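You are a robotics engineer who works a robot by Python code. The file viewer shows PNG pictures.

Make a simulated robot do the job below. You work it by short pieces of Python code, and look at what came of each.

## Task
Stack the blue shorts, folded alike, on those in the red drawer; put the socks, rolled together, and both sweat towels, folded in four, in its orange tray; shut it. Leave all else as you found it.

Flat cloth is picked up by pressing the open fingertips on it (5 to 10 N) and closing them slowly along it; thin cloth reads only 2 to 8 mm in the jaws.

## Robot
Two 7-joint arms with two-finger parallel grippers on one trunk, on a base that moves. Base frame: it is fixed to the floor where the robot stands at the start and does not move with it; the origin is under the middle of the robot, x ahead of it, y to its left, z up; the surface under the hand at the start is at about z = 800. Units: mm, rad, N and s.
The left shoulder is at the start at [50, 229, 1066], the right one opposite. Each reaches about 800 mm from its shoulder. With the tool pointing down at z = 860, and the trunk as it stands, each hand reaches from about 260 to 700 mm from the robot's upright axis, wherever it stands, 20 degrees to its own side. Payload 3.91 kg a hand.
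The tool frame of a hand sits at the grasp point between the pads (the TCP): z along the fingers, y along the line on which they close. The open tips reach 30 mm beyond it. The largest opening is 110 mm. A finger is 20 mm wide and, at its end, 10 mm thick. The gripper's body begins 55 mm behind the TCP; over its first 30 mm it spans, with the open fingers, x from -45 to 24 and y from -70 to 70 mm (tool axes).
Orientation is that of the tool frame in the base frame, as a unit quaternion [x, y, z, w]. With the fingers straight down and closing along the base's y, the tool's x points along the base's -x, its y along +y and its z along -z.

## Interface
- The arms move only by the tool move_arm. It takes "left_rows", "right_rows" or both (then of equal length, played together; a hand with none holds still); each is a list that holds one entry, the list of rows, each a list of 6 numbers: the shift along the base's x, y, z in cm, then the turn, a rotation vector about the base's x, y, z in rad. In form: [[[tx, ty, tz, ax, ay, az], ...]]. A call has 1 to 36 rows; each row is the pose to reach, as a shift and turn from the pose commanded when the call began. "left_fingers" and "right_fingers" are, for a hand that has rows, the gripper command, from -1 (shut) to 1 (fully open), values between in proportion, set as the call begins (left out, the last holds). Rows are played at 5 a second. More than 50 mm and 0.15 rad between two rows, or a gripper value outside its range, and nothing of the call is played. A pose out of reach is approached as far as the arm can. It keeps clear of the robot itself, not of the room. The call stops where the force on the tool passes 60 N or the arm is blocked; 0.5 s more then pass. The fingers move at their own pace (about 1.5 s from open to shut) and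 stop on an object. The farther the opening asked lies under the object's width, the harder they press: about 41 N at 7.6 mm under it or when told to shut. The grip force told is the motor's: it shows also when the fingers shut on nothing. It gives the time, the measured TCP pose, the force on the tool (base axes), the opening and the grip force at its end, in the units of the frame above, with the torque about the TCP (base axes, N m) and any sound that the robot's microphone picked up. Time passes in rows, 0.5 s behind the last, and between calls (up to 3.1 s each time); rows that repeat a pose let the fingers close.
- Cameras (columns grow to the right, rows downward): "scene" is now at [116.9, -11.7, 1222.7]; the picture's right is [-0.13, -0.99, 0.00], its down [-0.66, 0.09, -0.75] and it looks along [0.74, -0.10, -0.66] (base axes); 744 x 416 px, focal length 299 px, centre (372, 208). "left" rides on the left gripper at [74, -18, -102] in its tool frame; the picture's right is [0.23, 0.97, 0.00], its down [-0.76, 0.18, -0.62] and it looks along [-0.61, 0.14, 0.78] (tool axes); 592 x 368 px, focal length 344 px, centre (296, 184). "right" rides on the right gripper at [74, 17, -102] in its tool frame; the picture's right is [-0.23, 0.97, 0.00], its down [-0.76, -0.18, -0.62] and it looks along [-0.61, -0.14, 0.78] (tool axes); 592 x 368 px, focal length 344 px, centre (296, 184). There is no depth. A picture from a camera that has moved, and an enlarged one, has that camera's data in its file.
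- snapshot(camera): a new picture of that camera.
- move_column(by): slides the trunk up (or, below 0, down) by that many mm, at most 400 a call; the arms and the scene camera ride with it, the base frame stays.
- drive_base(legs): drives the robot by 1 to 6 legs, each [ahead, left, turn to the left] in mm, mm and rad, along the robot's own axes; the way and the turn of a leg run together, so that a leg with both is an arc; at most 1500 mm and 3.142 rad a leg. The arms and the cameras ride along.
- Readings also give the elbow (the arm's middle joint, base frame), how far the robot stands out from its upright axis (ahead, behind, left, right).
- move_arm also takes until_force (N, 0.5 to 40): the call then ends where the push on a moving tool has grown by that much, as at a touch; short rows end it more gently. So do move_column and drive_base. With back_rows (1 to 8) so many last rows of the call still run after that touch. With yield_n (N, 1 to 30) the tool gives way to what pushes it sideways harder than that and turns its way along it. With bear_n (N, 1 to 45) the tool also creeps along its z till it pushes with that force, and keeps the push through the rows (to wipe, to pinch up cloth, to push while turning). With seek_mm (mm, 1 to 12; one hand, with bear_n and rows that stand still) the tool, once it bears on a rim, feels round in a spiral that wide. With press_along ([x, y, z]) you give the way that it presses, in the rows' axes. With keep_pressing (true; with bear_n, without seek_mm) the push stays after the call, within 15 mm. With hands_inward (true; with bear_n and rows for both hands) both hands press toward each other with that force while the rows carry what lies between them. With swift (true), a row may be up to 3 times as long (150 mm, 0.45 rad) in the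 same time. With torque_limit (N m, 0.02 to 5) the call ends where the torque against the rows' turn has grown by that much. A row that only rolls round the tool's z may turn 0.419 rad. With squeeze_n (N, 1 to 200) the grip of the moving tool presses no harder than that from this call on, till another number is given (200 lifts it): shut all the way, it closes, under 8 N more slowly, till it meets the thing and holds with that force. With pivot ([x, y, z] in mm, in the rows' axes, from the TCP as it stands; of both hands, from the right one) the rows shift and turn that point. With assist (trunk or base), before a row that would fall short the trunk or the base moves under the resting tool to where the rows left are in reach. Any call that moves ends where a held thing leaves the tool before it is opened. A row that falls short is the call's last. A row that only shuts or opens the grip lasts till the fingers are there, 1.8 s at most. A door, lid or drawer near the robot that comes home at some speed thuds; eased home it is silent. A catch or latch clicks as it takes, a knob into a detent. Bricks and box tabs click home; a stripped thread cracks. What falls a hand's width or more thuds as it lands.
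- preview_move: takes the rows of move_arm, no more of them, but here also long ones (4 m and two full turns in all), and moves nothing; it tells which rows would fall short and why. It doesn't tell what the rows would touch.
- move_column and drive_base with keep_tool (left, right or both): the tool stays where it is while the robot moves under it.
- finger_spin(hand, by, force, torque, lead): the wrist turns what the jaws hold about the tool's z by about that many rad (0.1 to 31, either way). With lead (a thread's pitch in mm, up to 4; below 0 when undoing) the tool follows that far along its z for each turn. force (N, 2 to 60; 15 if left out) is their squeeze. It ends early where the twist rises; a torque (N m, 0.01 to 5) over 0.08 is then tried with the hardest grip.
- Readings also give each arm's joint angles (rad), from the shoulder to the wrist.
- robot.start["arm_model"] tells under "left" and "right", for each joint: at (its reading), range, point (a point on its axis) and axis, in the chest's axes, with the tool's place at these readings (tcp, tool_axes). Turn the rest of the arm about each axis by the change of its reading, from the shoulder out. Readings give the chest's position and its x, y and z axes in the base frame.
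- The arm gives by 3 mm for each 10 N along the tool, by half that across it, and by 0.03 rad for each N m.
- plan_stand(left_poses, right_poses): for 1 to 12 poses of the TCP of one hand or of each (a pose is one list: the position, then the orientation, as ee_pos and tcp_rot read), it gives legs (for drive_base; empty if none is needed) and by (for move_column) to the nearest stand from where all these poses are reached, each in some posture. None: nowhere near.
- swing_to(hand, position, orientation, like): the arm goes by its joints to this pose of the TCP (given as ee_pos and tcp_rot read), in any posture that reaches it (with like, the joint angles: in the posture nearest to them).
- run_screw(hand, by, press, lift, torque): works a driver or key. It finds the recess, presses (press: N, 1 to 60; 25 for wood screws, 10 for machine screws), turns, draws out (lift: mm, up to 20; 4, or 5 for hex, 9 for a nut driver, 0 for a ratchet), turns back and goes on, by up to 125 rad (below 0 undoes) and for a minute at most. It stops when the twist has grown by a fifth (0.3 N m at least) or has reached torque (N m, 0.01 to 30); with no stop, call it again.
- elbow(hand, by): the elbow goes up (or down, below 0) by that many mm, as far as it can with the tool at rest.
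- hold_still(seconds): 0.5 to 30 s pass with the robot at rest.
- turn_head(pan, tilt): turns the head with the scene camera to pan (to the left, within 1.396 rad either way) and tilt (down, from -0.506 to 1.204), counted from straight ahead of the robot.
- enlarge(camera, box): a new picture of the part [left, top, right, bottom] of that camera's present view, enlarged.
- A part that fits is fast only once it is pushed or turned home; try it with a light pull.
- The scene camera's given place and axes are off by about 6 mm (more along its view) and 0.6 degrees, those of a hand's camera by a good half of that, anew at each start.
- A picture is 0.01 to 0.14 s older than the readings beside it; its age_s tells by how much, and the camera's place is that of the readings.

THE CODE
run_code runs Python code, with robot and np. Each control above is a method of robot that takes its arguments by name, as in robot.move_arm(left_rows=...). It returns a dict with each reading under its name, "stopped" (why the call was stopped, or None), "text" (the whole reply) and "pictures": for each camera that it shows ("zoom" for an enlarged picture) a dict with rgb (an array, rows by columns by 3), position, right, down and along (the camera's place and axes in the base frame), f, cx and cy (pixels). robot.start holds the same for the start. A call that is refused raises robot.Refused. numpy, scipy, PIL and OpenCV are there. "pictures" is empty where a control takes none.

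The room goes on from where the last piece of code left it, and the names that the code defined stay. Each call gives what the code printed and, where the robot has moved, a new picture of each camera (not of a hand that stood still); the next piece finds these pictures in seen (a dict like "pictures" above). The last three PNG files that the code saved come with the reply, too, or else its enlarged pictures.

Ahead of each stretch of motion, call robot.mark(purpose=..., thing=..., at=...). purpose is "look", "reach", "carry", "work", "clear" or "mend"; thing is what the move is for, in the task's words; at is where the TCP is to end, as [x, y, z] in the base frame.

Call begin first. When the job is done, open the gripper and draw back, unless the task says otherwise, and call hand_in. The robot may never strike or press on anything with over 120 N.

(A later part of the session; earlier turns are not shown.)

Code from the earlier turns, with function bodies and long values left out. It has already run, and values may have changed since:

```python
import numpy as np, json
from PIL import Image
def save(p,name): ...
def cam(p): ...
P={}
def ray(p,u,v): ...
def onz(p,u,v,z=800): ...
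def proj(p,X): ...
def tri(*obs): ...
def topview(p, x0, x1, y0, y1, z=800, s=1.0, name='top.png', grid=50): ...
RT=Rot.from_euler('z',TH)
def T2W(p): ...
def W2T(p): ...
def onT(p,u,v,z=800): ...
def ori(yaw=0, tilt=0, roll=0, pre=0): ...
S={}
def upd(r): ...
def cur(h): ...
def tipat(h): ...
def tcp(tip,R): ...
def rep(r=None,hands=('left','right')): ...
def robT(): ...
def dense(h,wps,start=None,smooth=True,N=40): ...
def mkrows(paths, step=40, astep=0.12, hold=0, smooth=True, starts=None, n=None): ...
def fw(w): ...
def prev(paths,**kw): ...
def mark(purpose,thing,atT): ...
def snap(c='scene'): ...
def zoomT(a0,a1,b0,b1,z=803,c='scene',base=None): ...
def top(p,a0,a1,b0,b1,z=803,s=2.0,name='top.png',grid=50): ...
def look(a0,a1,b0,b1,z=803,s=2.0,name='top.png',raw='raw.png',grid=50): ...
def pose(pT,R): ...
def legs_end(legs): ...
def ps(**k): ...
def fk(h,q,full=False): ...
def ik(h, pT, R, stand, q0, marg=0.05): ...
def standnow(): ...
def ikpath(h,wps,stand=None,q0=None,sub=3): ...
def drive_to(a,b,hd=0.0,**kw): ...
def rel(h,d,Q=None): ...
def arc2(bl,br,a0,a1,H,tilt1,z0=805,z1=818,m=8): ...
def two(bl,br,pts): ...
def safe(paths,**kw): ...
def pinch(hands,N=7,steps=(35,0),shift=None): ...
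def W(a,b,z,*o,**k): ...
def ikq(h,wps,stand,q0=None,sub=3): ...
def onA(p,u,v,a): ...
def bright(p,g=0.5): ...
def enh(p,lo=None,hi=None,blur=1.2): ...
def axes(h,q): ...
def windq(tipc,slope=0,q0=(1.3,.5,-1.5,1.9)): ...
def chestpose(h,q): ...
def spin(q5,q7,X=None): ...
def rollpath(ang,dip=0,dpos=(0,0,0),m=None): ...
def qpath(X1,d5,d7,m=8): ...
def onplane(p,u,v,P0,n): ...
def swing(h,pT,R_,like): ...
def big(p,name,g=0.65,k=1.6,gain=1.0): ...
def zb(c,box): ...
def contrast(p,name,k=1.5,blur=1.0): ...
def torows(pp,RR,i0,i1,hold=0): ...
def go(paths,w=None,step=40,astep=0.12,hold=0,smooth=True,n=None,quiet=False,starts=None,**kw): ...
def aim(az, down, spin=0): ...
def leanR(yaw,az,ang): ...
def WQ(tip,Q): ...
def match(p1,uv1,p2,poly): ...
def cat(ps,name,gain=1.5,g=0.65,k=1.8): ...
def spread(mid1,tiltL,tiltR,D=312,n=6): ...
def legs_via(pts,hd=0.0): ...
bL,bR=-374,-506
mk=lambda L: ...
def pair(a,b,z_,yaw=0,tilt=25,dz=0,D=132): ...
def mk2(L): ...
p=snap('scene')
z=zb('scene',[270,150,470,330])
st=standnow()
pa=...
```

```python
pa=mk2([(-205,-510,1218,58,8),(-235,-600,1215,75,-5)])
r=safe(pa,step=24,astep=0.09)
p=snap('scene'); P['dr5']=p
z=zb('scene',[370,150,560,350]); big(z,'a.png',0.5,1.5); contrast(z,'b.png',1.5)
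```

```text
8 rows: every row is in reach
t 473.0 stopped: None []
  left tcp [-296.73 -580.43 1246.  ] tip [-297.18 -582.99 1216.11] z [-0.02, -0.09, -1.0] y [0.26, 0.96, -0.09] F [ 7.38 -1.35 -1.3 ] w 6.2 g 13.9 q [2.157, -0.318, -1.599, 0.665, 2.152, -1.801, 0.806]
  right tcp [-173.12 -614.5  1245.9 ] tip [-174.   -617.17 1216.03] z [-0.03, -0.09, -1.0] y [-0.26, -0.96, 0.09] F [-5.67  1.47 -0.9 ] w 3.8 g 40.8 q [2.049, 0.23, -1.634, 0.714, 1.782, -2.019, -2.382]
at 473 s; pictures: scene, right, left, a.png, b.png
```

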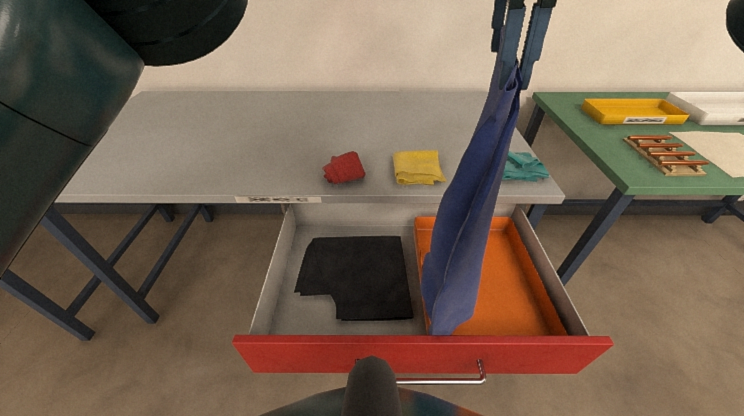

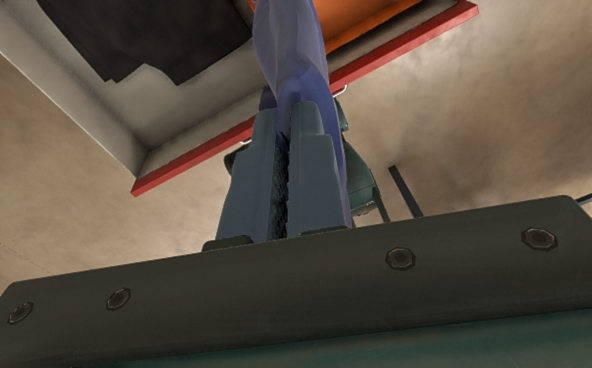

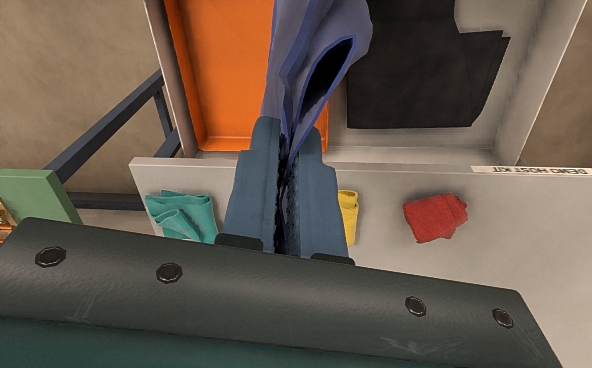

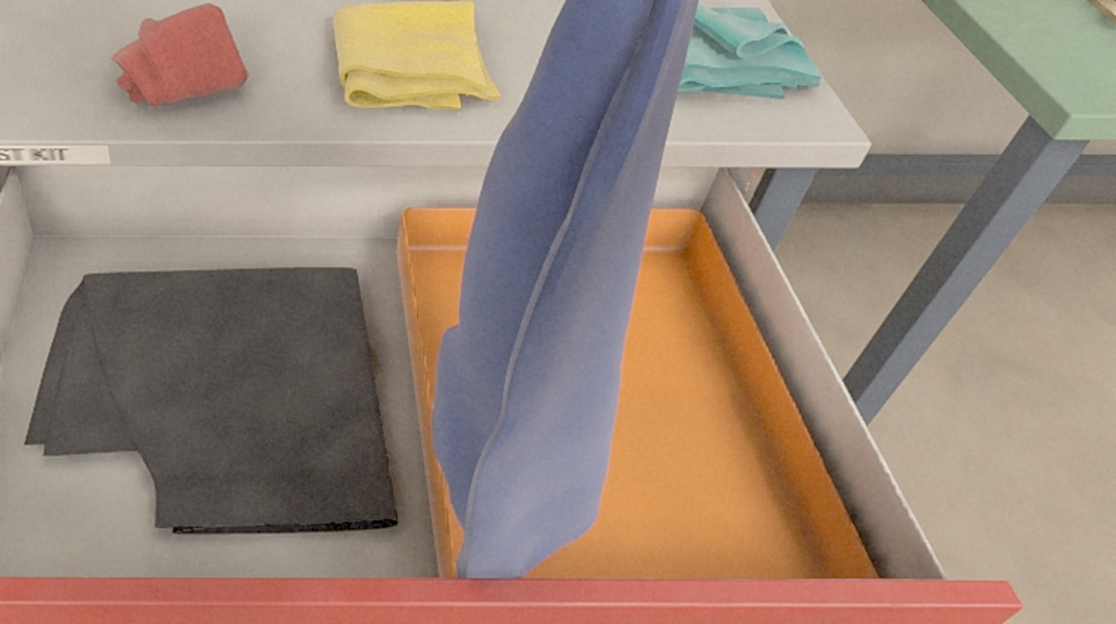

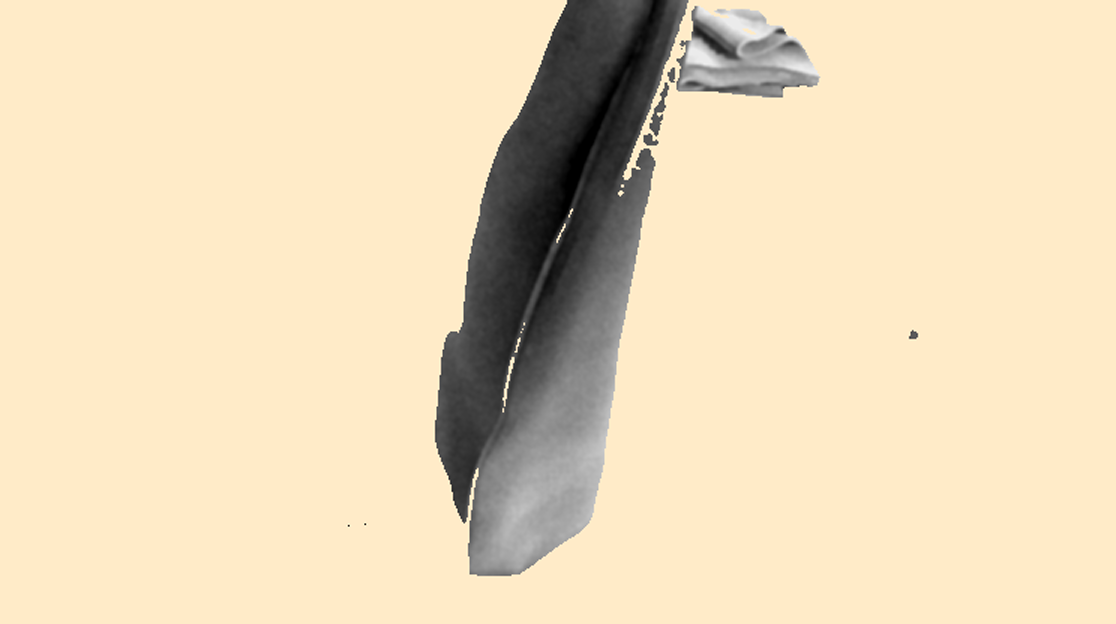

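```python
for n,(u,v),zs in [('farnotch',(460,328),(990,970,950)),('farbulge',(444,335),(970,950,930)),('farkink',(433,440),(890,870,850,790)),('farend',(465,540),(800,780,760)),('nearnotch',(505,425),(990,970,950)),('nearend',(460,575),(800,780,760)),('nearhem',(597,520),(800,780))]:
    print(n,[np.round(onT(z,u/1.5,v/1.5,zz)).tolist() for zz in zs])
z3=zb('scene',[405,240,495,345]); big(z3,'a.png',0.45,1.5)
z4=zb('left',[240,0,400,130]); big(z4,'b.png',0.5,1.3)
```

```text
farnotch [[-355.0, -528.0, 990.0], [-339.0, -533.0, 970.0], [-324.0, -538.0, 950.0]]
farbulge [[-344.0, -525.0, 970.0], [-328.0, -529.0, 950.0], [-313.0, -534.0, 930.0]]
farkink [[-352.0, -528.0, 890.0], [-340.0, -532.0, 870.0], [-328.0, -536.0, 850.0], [-291.0, -548.0, 790.0]]
farend [[-364.0, -556.0, 800.0], [-354.0, -561.0, 780.0], [-344.0, -565.0, 760.0]]
nearnotch [[-406.0, -539.0, 990.0], [-393.0, -545.0, 970.0], [-381.0, -551.0, 950.0]]
nearend [[-385.0, -550.0, 800.0], [-376.0, -554.0, 780.0], [-367.0, -559.0, 760.0]]
nearhem [[-351.0, -638.0, 800.0], [-341.0, -645.0, 780.0]]
at 477 s; pictures: a.png, b.png
```

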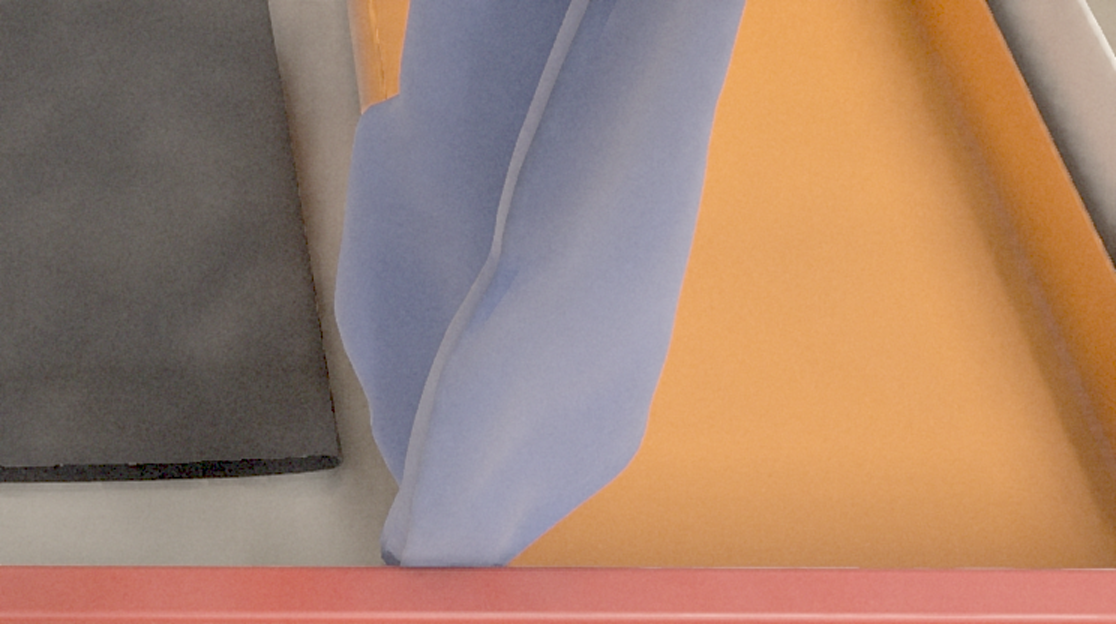

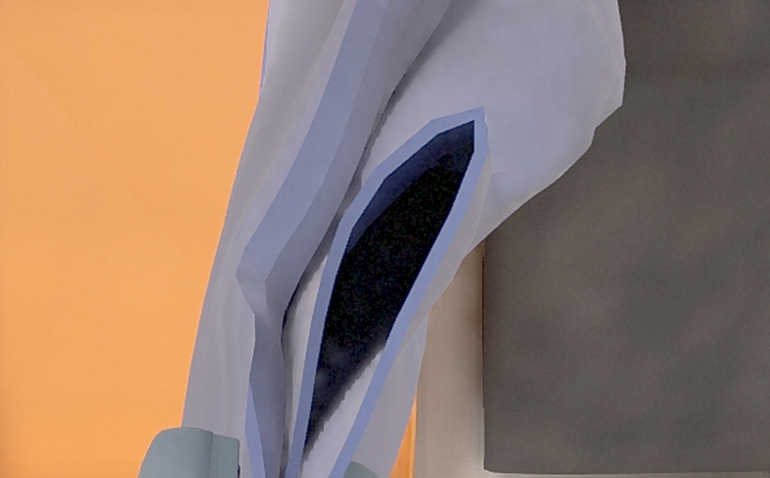

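```python
pa=mk2([(-222,-530,1210,55,5,0,129),(-235,-460,1175,25,14,0,130),(-250,-438,1120,0,20,4,131)])
mark('work','blue shorts',tuple(W(-240,bL,648,0,12,0,-90)[0]))
r=safe(pa,step=24,astep=0.09)
p=snap('scene'); P['dr6']=p; big(p,'a.png',0.6,1.5)
```

```text
16 rows: every row is in reach
t 480.7 stopped: None []
  left tcp [-261.82 -373.2  1149.9 ] tip [-251.72 -372.06 1121.67] z [0.34, 0.04, -0.94] y [0.94, -0.01, 0.34] F [ 0.95 -0.74 -1.6 ] w 6.2 g 13.7 q [2.046, 0.428, -1.672, 1.716, 1.67, -1.545, -0.307]
  right tcp [-258.35 -504.76 1146.  ] tip [-247.89 -504.09 1117.89] z [0.35, 0.02, -0.94] y [-0.94, 0.01, -0.35] F [ 0.57  0.21 -0.7 ] w 3.5 g 41.2 q [2.042, 0.463, -1.681, 1.738, 1.669, -1.477, -0.293]
at 481 s; pictures: scene, right, left, a.png
```

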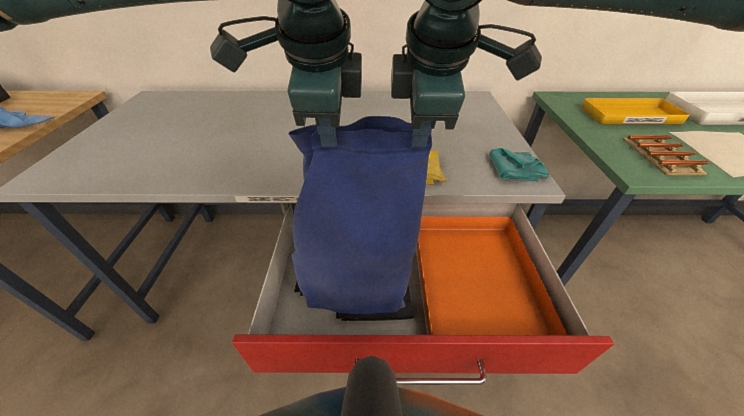

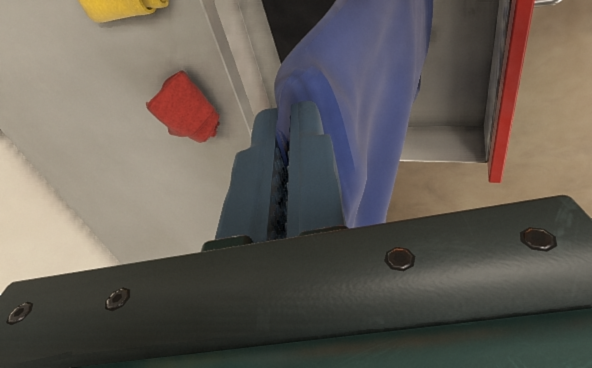

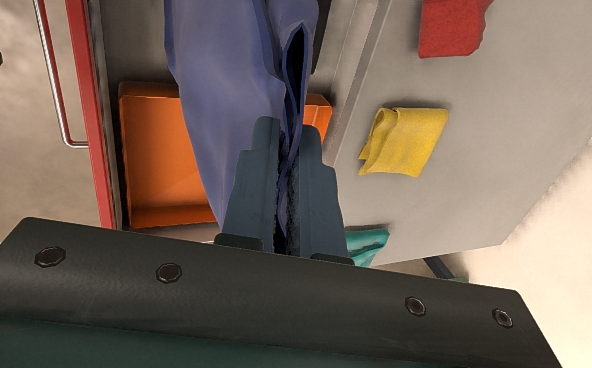

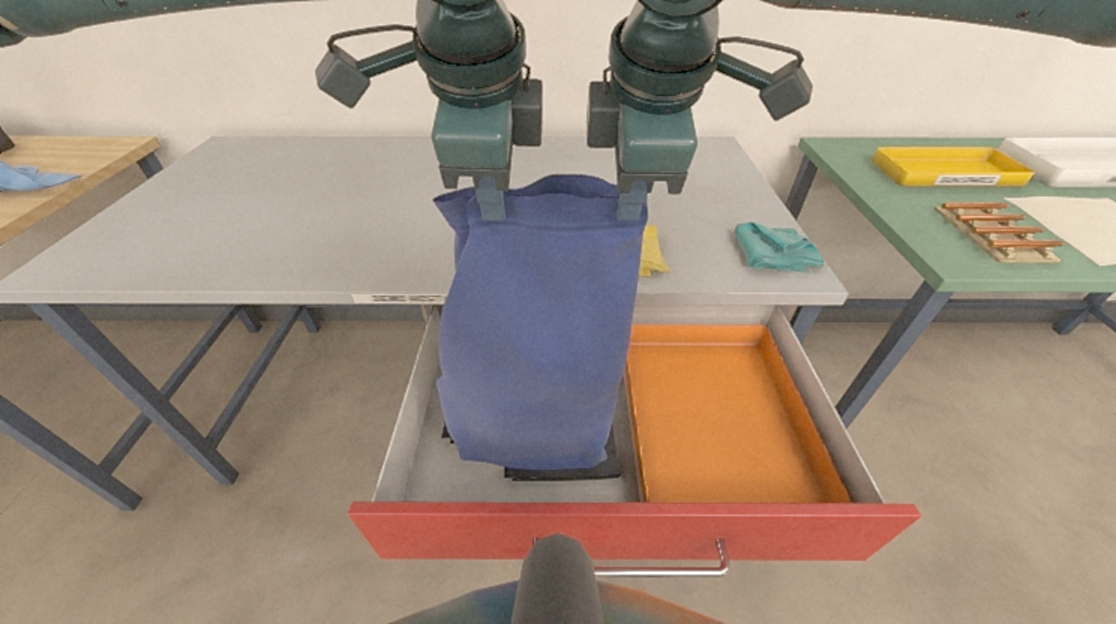

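```python
pa=mk2([(-240,-438,1080,0,22,8,131),(-200,-438,1061,0,25,12,131),(-128,-438,1055,0,30,12,131),(-82,-439,1005,0,35,6,131),(-42,-440,938,0,41,0,131),(-16,-440,892,0,45,0,131)])
r=safe(pa,step=[16,14,16,20,22,20])
p=snap('scene'); P['dr7']=p
z=look(-350,60,-600,-170,636,1.8,raw=None); big(z,'a.png',0.55,1.5)
```

```text
21 rows: every row is in reach
t 488.7 stopped: None []
  left tcp [ -37.48 -374.33  913.7 ] tip [ -16.23 -374.26  892.52] z [0.71, 0.0, -0.71] y [0.71, -0.0, 0.71] F [ 0.5  -0.51 -0.3 ] w 6.2 g 13.3 q [1.496, 0.14, -1.937, 0.958, 0.93, -0.789, -0.318]
  right tcp [ -37.32 -505.09  913.4 ] tip [ -16.31 -505.15  891.99] z [0.7, -0.0, -0.71] y [-0.71, 0.01, -0.7] F [ 0.29  0.06 -1.  ] w 3.5 g 41.0 q [1.51, 0.141, -1.963, 0.962, 0.96, -0.785, -0.3]
at 489 s; pictures: scene, right, left, top.png, a.png
```

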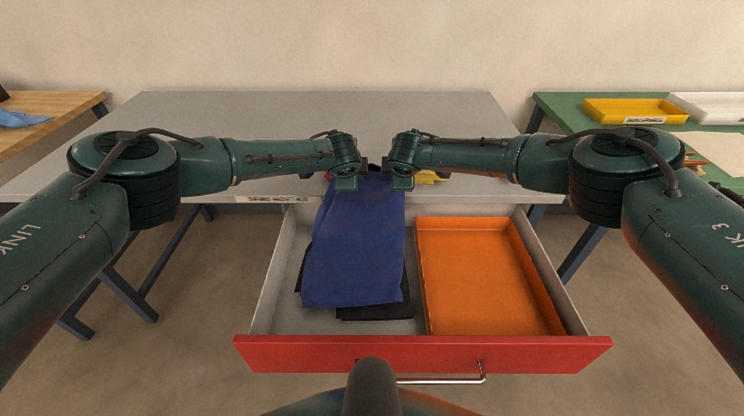

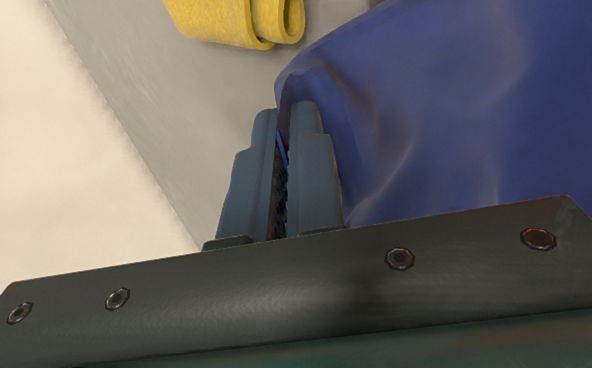

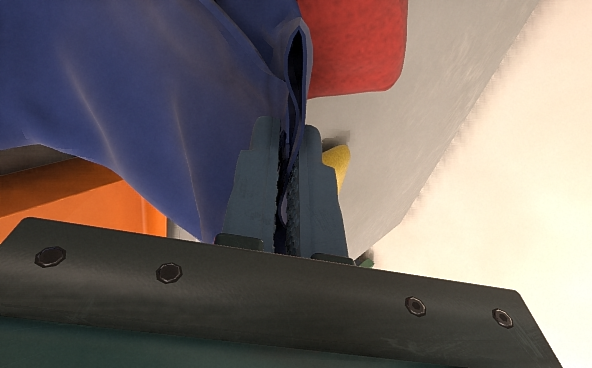

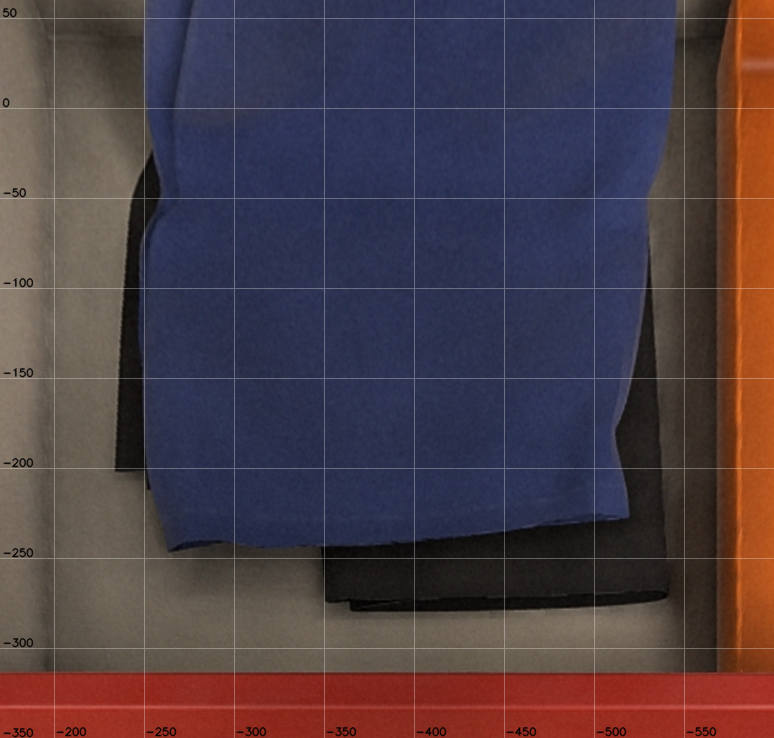

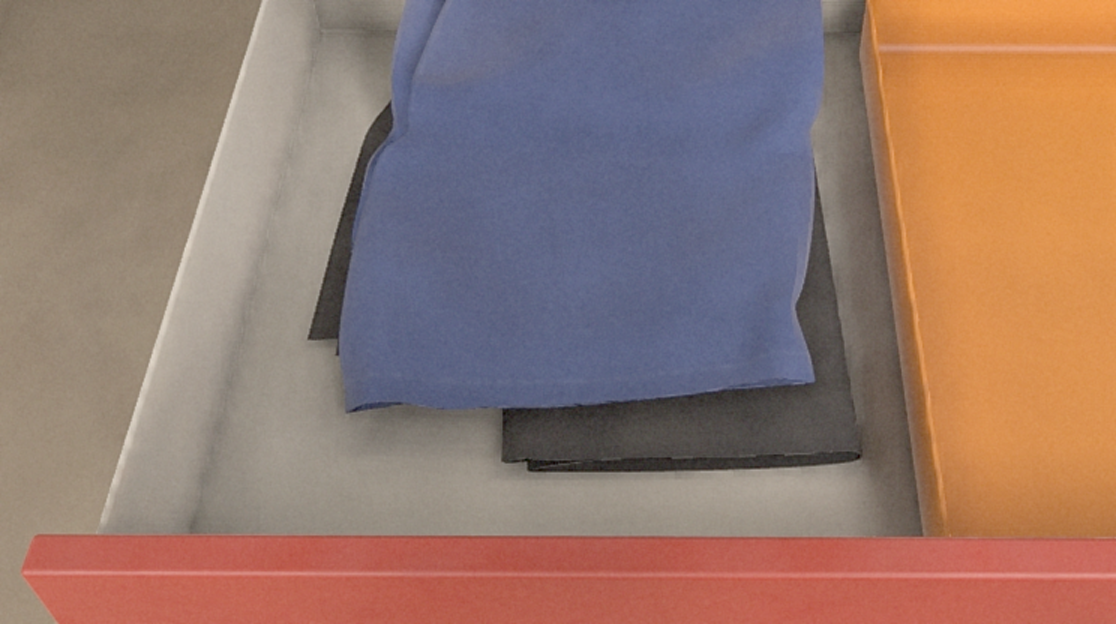

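```python
z=zoomT(-275,-170,-370,-225,636); big(z,'a.png',0.45,1.5)
z=zoomT(-275,-170,-545,-400,636); big(z,'b.png',0.45,1.5)
```

```text
at 489 s; pictures: a.png, b.png
```

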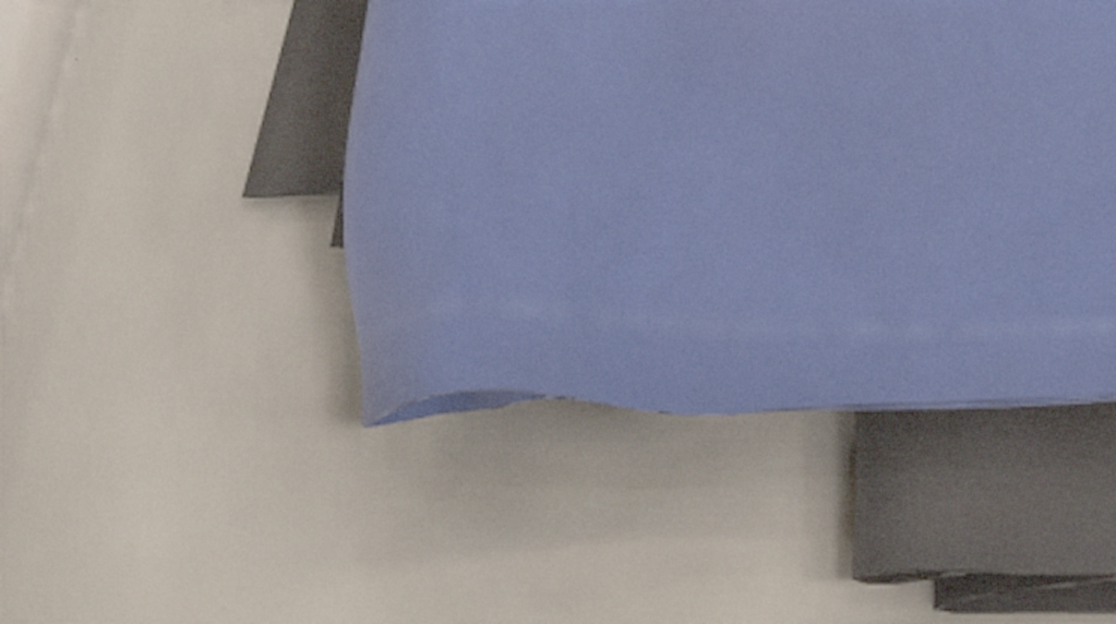

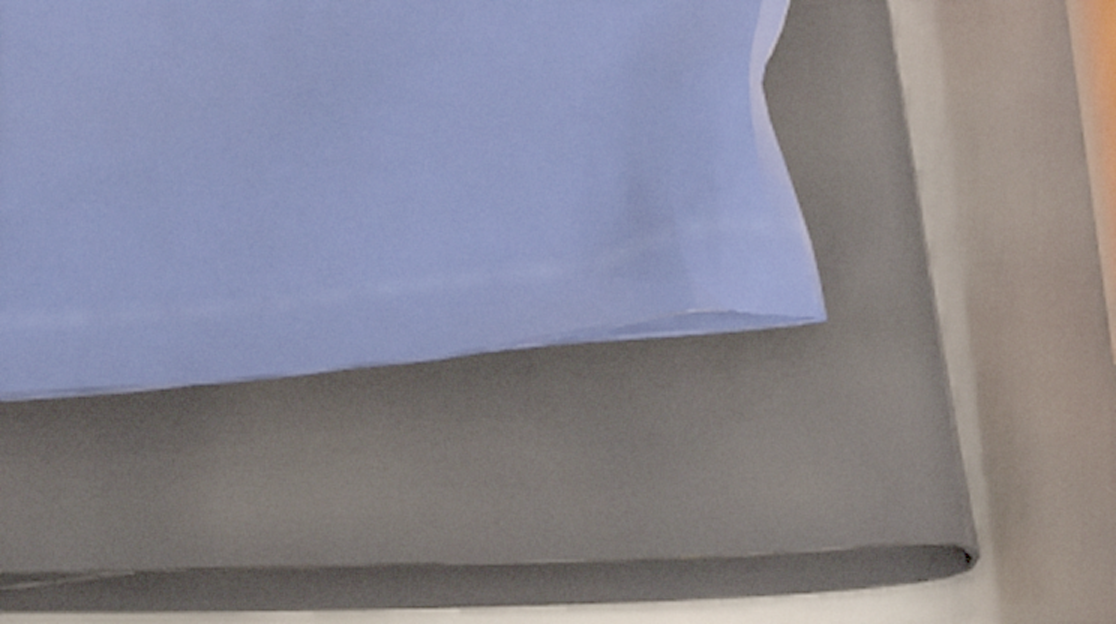

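```python
pa=mk2([(-30,-440,860,0,43,0,131),(-75,-440,822,0,37,0,131),(-135,-441,780,0,29,0,131),(-192,-441,722,0,21,0,131),(-236,-442,660,0,14,0,131)])
r=safe(pa,step=[16,20,22,22,18],until_force=None) if False else safe(pa,step=[16,20,22,22,18])
p=snap('scene'); P['dr8']=p
z=look(-350,60,-600,-170,642,1.8,raw=None); big(z,'a.png',0.55,1.5)
```

```text
16 rows: every row is in reach
t 492.6 stopped: None []
  left tcp [-242.77 -376.51  689.9 ] tip [-235.4  -376.59  660.82] z [0.25, -0.0, -0.97] y [0.97, -0.0, 0.25] F [ 1.45 -0.13  1.5 ] w 6.5 g 13.9 q [1.18, 0.197, -2.035, 1.175, 1.073, -0.855, -0.253]
  right tcp [-242.59 -506.86  690.7 ] tip [-235.03 -506.78  661.67] z [0.25, 0.0, -0.97] y [-0.97, -0.0, -0.25] F [1.44 0.48 2.6 ] w 3.8 g 41.1 q [1.213, 0.201, -2.089, 1.194, 1.094, -0.826, -0.22]
at 493 s; pictures: scene, right, left, top.png, a.png
```

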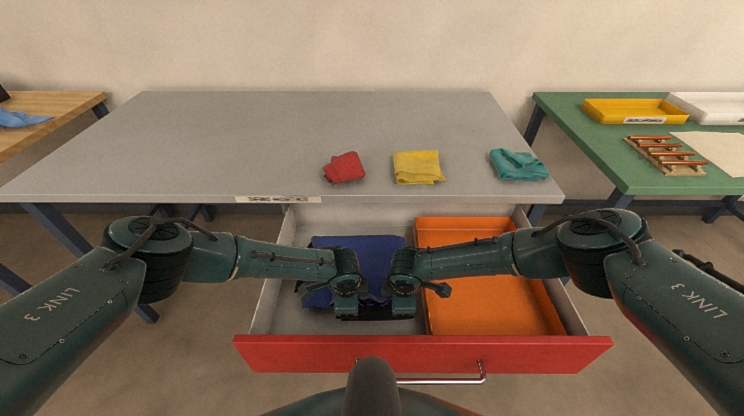

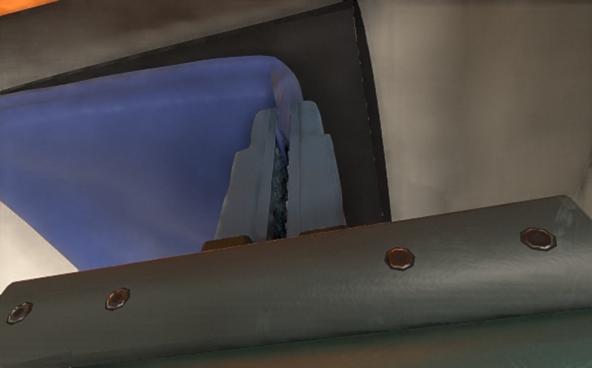

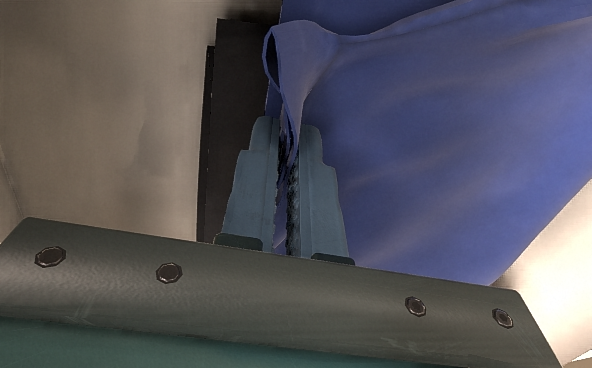

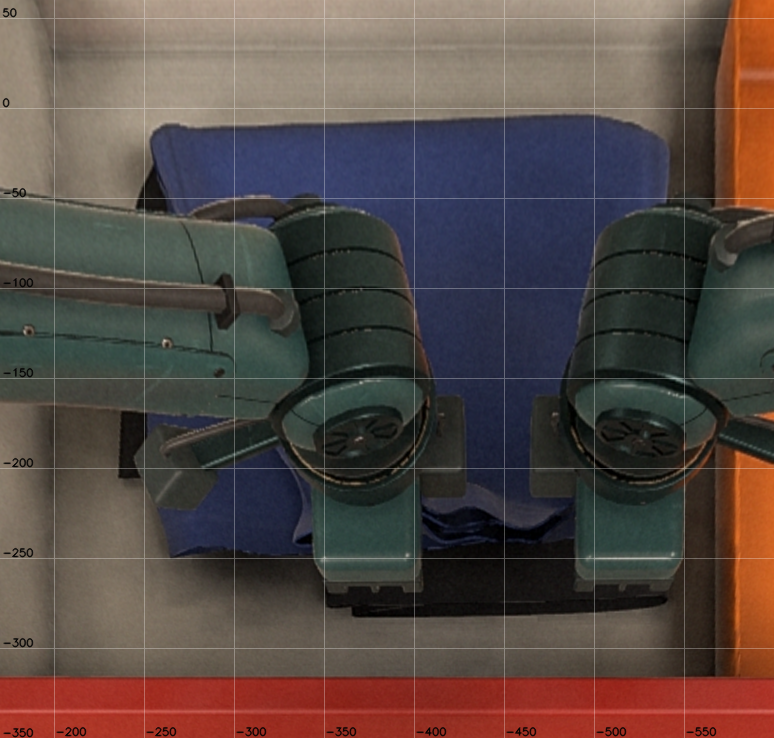

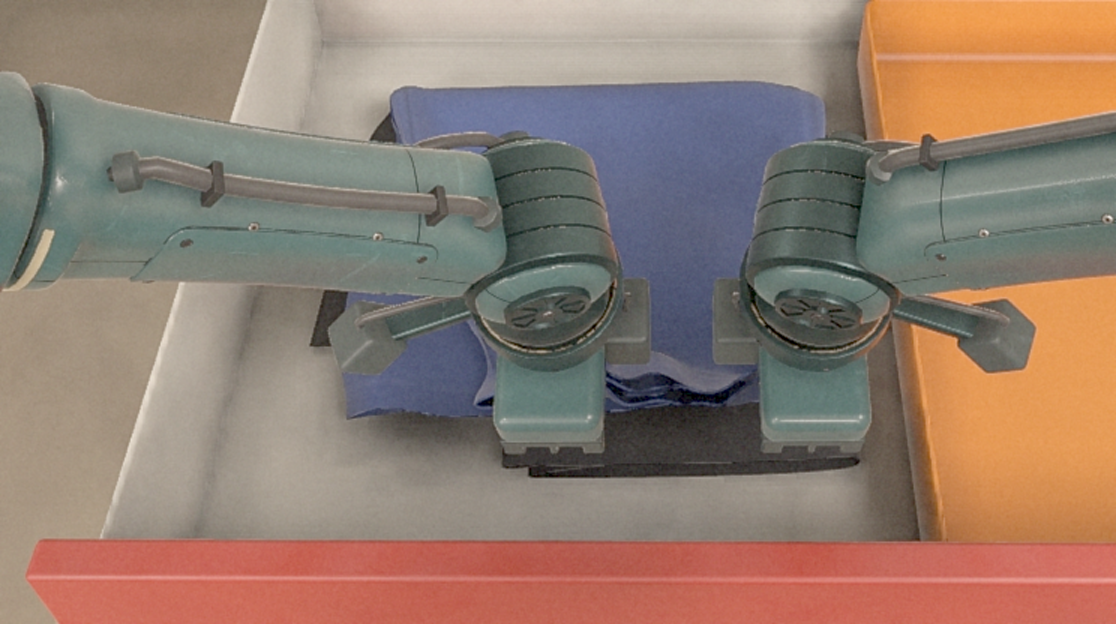

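```python
mark('clear','blue shorts',(-270,-330,860))
r=go(mk2([(-242,-442,665,0,14,0,131)]),w={'left':48,'right':48},n=2,hold=2,quiet=True)
pa={'left':[W(-247,-376,700,0,12,0,-90),W(-240,-350,790,0,12,0,-90),W(-215,-250,900,10,15,0,-90)],'right':[W(-247,-507,700,0,12,0,90),W(-240,-530,790,0,12,0,90),W(-215,-640,900,-10,15,0,90)]}
r=safe(pa,step=[16,32,40])
p=snap('scene'); P['dr9']=p
z=look(-350,60,-600,-170,642,1.8,raw=None); big(z,'a.png',0.55,1.5)
```

```text
10 rows: every row is in reach
t 496.1 stopped: None []
  left tcp [-222.55 -251.76  929.4 ] tip [-214.97 -250.42  900.41] z [0.25, 0.04, -0.97] y [0.95, 0.17, 0.26] F [ 0.82 -0.05  0.1 ] w 47.5 g 0.1 q [1.693, 0.688, -1.934, 1.721, 1.365, -1.185, -0.304]
  right tcp [-223.15 -638.34  929.2 ] tip [-215.65 -639.79  900.19] z [0.25, -0.05, -0.97] y [-0.95, 0.16, -0.25] F [ 0.65  0.33 -0.1 ] w 48.5 g 0.1 q [1.723, 0.712, -1.976, 1.733, 1.382, -1.164, -0.318]
at 496 s; pictures: scene, right, left, top.png, a.png
```

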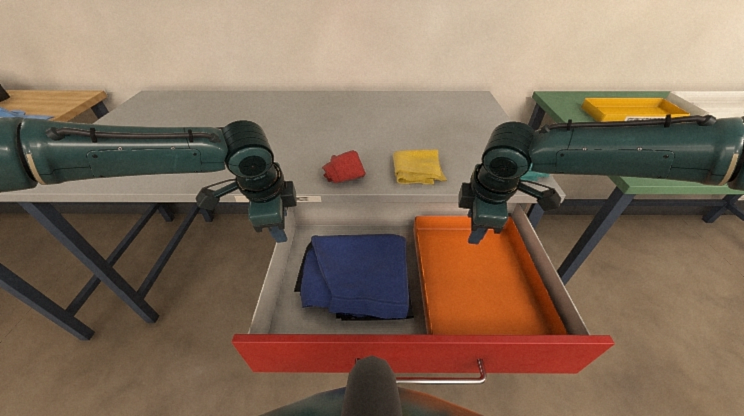

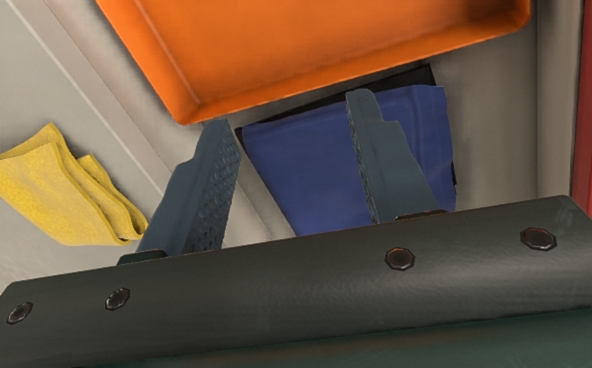

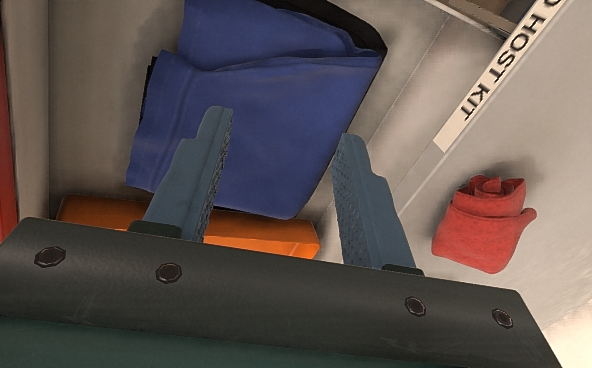

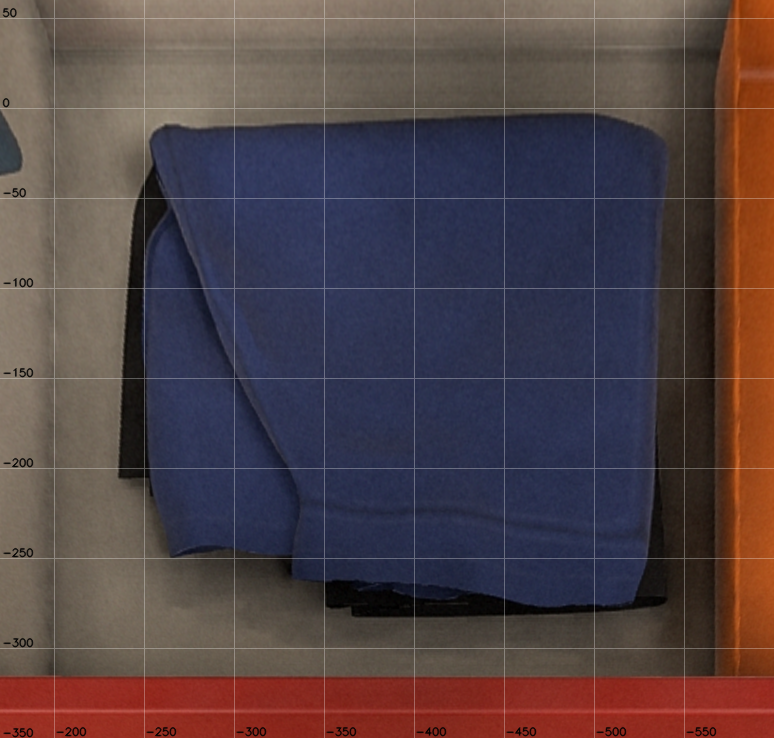

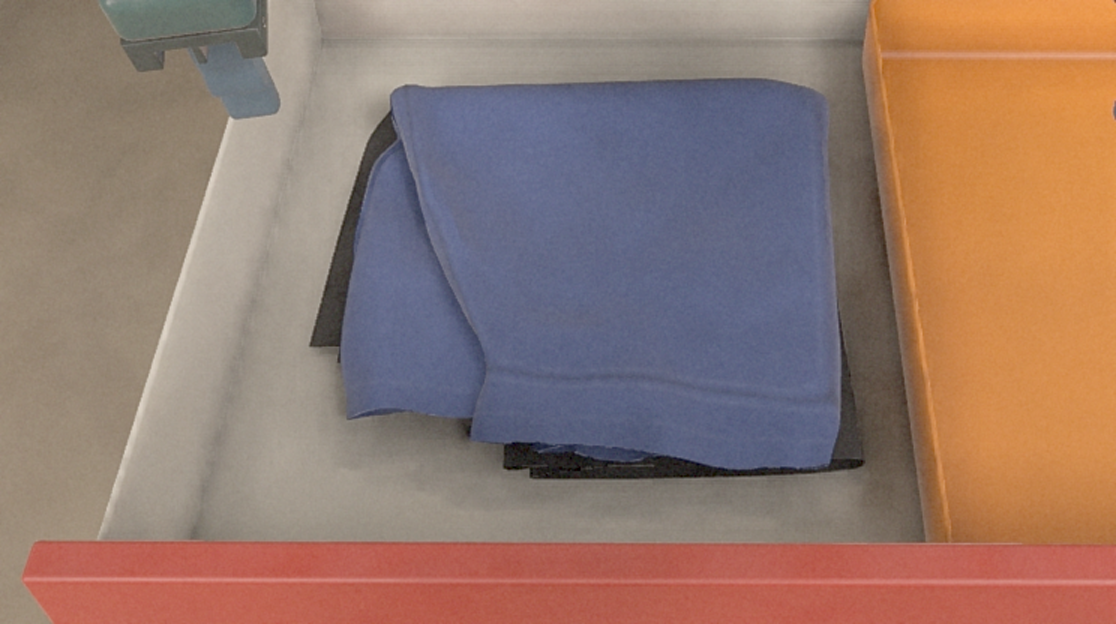

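```python
z=zb('left',[120,0,400,230]); big(z,'a.png',0.5,1.4)
z=zb('right',[220,50,480,240]); big(z,'b.png',0.5,1.4)
z=look(-20,280,-1000,-250,815,1.6,raw=None); P['tb']=z
```

```text
at 496 s; pictures: a.png, b.png, top.png
```

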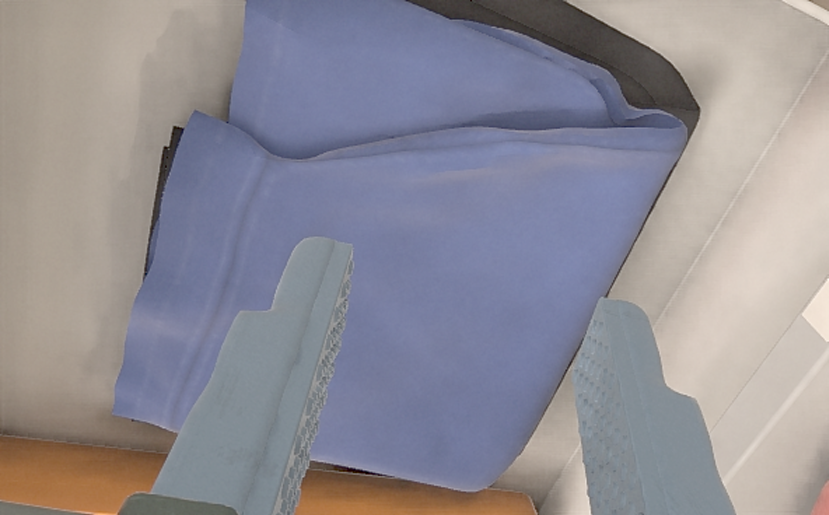

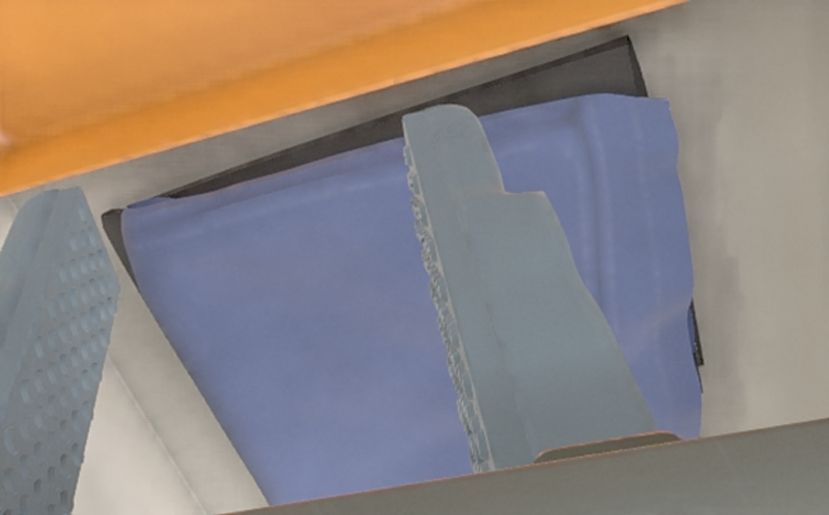

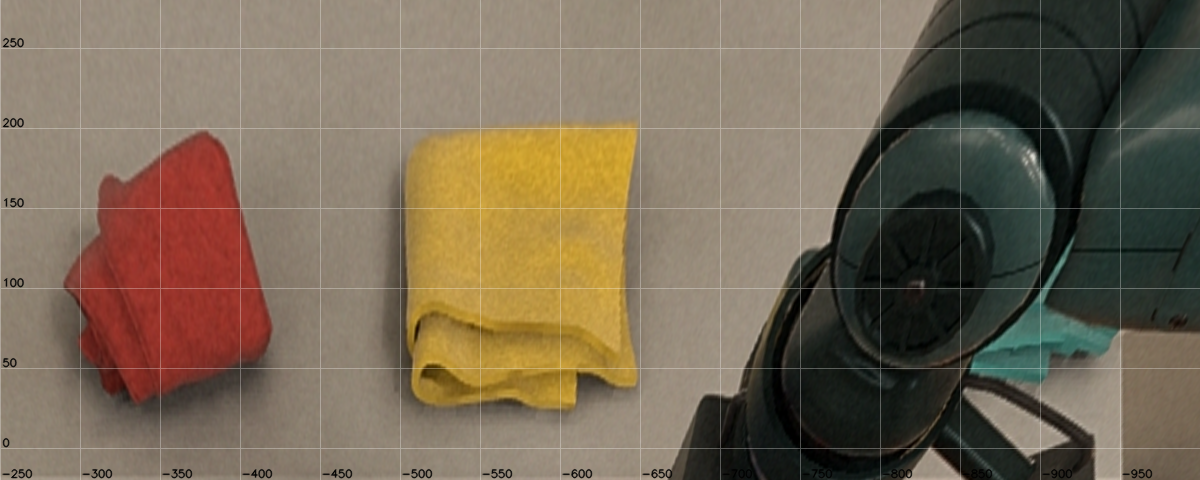

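```python
ims=[]
for k_ in('f1l','f2l','g1l','g1r'):
    p=P[k_]; ims.append(bright(p,0.55)['rgb']); print(k_,np.round(W2T(p['position'])))
Image.fromarray(np.vstack([np.hstack(ims[:2]),np.hstack(ims[2:])])).save('a.png')
print(S['stands out'],S['chest position'])
```

```text
f1l [  32.  610. 1042.]
f2l [  36.  654. 1057.]
g1l [ 81. 508. 967.]
g1r [ 79. 234. 967.]
[560.0, 300.0, 480.0, 490.0] [-381.3, -294.9, 1176.1]
at 496 s; pictures: a.png
```

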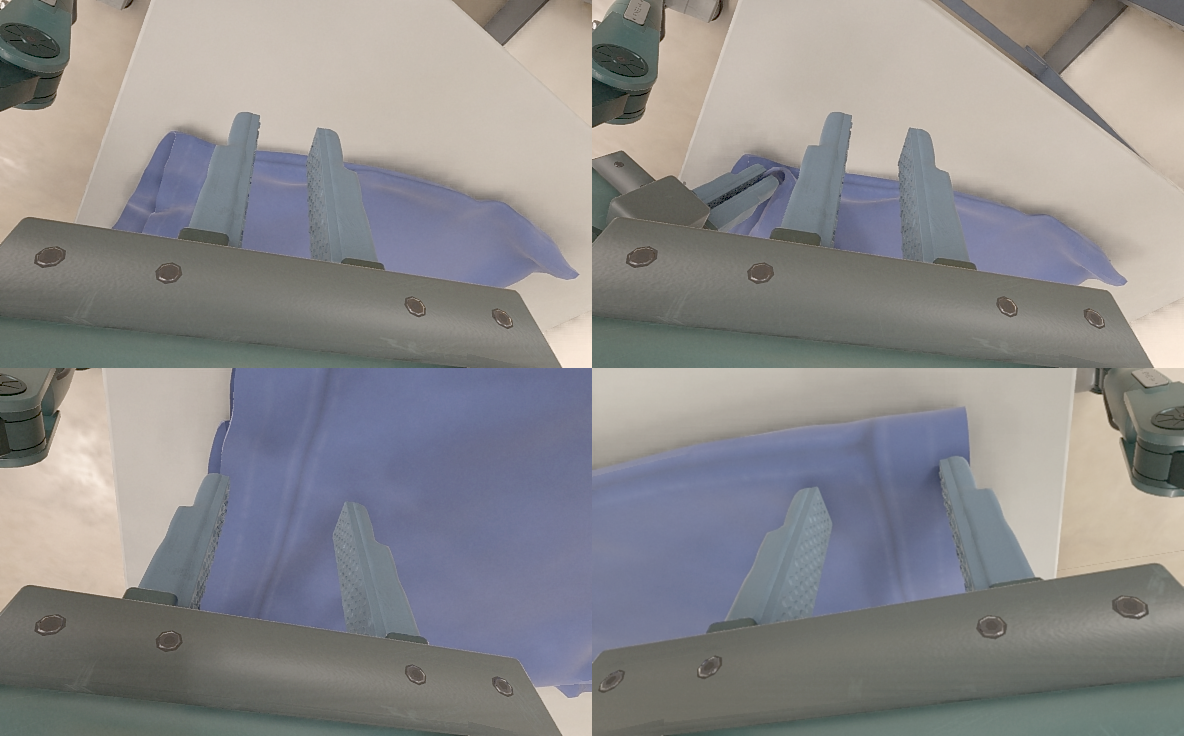

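```python
def rray(p,u,v,st,mirror=False):
    o,d=ray(p,u,v); o=W2T(o)-[st[0],st[1],0]; d=RT.inv().apply(d)
    if mirror: o=o*[1,-1,1]; d=d*[1,-1,1]
    return o,d
def tr(rs):
    A=np.zeros((3,3));b=np.zeros(3)
    for o,d in rs: M=np.eye(3)-np.outer(d,d)/(d@d);A+=M;b+=M@o
    X=np.linalg.solve(A,b); return np.round(X),[round(np.linalg.norm(np.cross(X-o,d))/np.linalg.norm(d)) for o,d in rs]
s1=(-227.4,340.5); s2=(-343.4,387.1)
print(tr([rray(P['f1l'],31+9,42-10,s1),rray(P['f2l'],28+9,60-10,s1),rray(P['g1l'],8+9,12-10,s2),rray(P['g1r'],578,48,s2,True)]))
print(tr([rray(P['f1l'],31+9,42-10,s1),rray(P['f2l'],28+9,60-10,s1),rray(P['g1l'],8+9,12-10,s2)]))
for zz in(400,500,600): 
    o,d=rray(P['f1l'],66+9,55-10,s1); print(zz,np.round(o+d*(zz-o[2])/d[2]))
```

```text
(array([ 54., -82., 434.]), [2, 4, 19, 16])
(array([ 56., -75., 437.]), [7, 7, 13])
400 [ 93. -96. 400.]
500 [119. -39. 500.]
600 [145.  18. 600.]
at 496 s; pictures: none, as the robot has not moved
```

```python
P['sk0s']=zoomT(20,220,-440,-280,820); P['sk0l']=zb('left',[410,150,560,290])
st=(-618,-590,0,1100)
for t in(10,15,20,25):
    print(t,ikq('left',[W(95,-365,870,-10,t,0,-65),W(95,-365,815,-10,t,0,-65)],st)[:2],ikq('left',[W(115,-525,805,0,t)],st)[:2],ikq('right',[W(130,-830,805,0,t)],st)[:2])
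mark('reach','socks',(90,-365,850))
r=drive_to(-618,-590,0.0); rep(r)
p=snap('scene'); P['sk1']=p
z=zoomT(20,220,-440,-280,820); P['sk1s']=z; big(z,'a.png',0.6,1.3); big(P['sk0l'],'b.png',0.6,1.3)
```

```text
10 (np.float64(14.17995151080936), np.float64(0.09590042031784235)) (np.float64(47.518109391198315), np.float64(0.09629445287167857)) (np.float64(43.103798167318445), np.float64(0.09679835390874814))
15 (np.float64(0.08544406015517156), np.float64(0.13821278255241695)) (np.float64(33.841130067430996), np.float64(0.09636569267113579)) (np.float64(28.90658420024287), np.float64(0.09704703740101833))
20 (np.float64(0.030317961458827564), np.float64(0.5716563092615748)) (np.float64(20.39666118478361), np.float64(0.09670099779918134)) (np.float64(14.884143893474405), np.float64(0.0975172505931523))
25 (np.float64(0.01941702037561842), np.float64(0.7603259873890597)) (np.float64(7.248040689258623), np.float64(0.09803090966533054)) (np.float64(1.0970839455927666), np.float64(0.11105010657885375))
leg [ 121.51 -153.85   -0.01] -> (array([-619.97, -594.48]), np.float64(-0.0006374495742505759)) None [560.0, 300.0, 480.0, 490.0]
t 498.2 stopped: None []
  left tcp [-100.11 -408.5   928.7 ] tip [ -92.48 -407.21  899.72] z [0.25, 0.04, -0.97] y [0.95, 0.16, 0.26] F [ 0.82 -0.05  0.4 ] w 47.5 g 0.0 q [1.691, 0.686, -1.936, 1.723, 1.363, -1.185, -0.302]
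  right tcp [-103.11 -794.82  929.4 ] tip [ -95.65 -796.34  900.38] z [0.25, -0.05, -0.97] y [-0.95, 0.17, -0.25] F [ 0.45  0.29 -0.1 ] w 48.5 g 0.1 q [1.723, 0.71, -1.976, 1.733, 1.381, -1.166, -0.316]
at 498 s; pictures: scene, right, left, a.png, b.png
```

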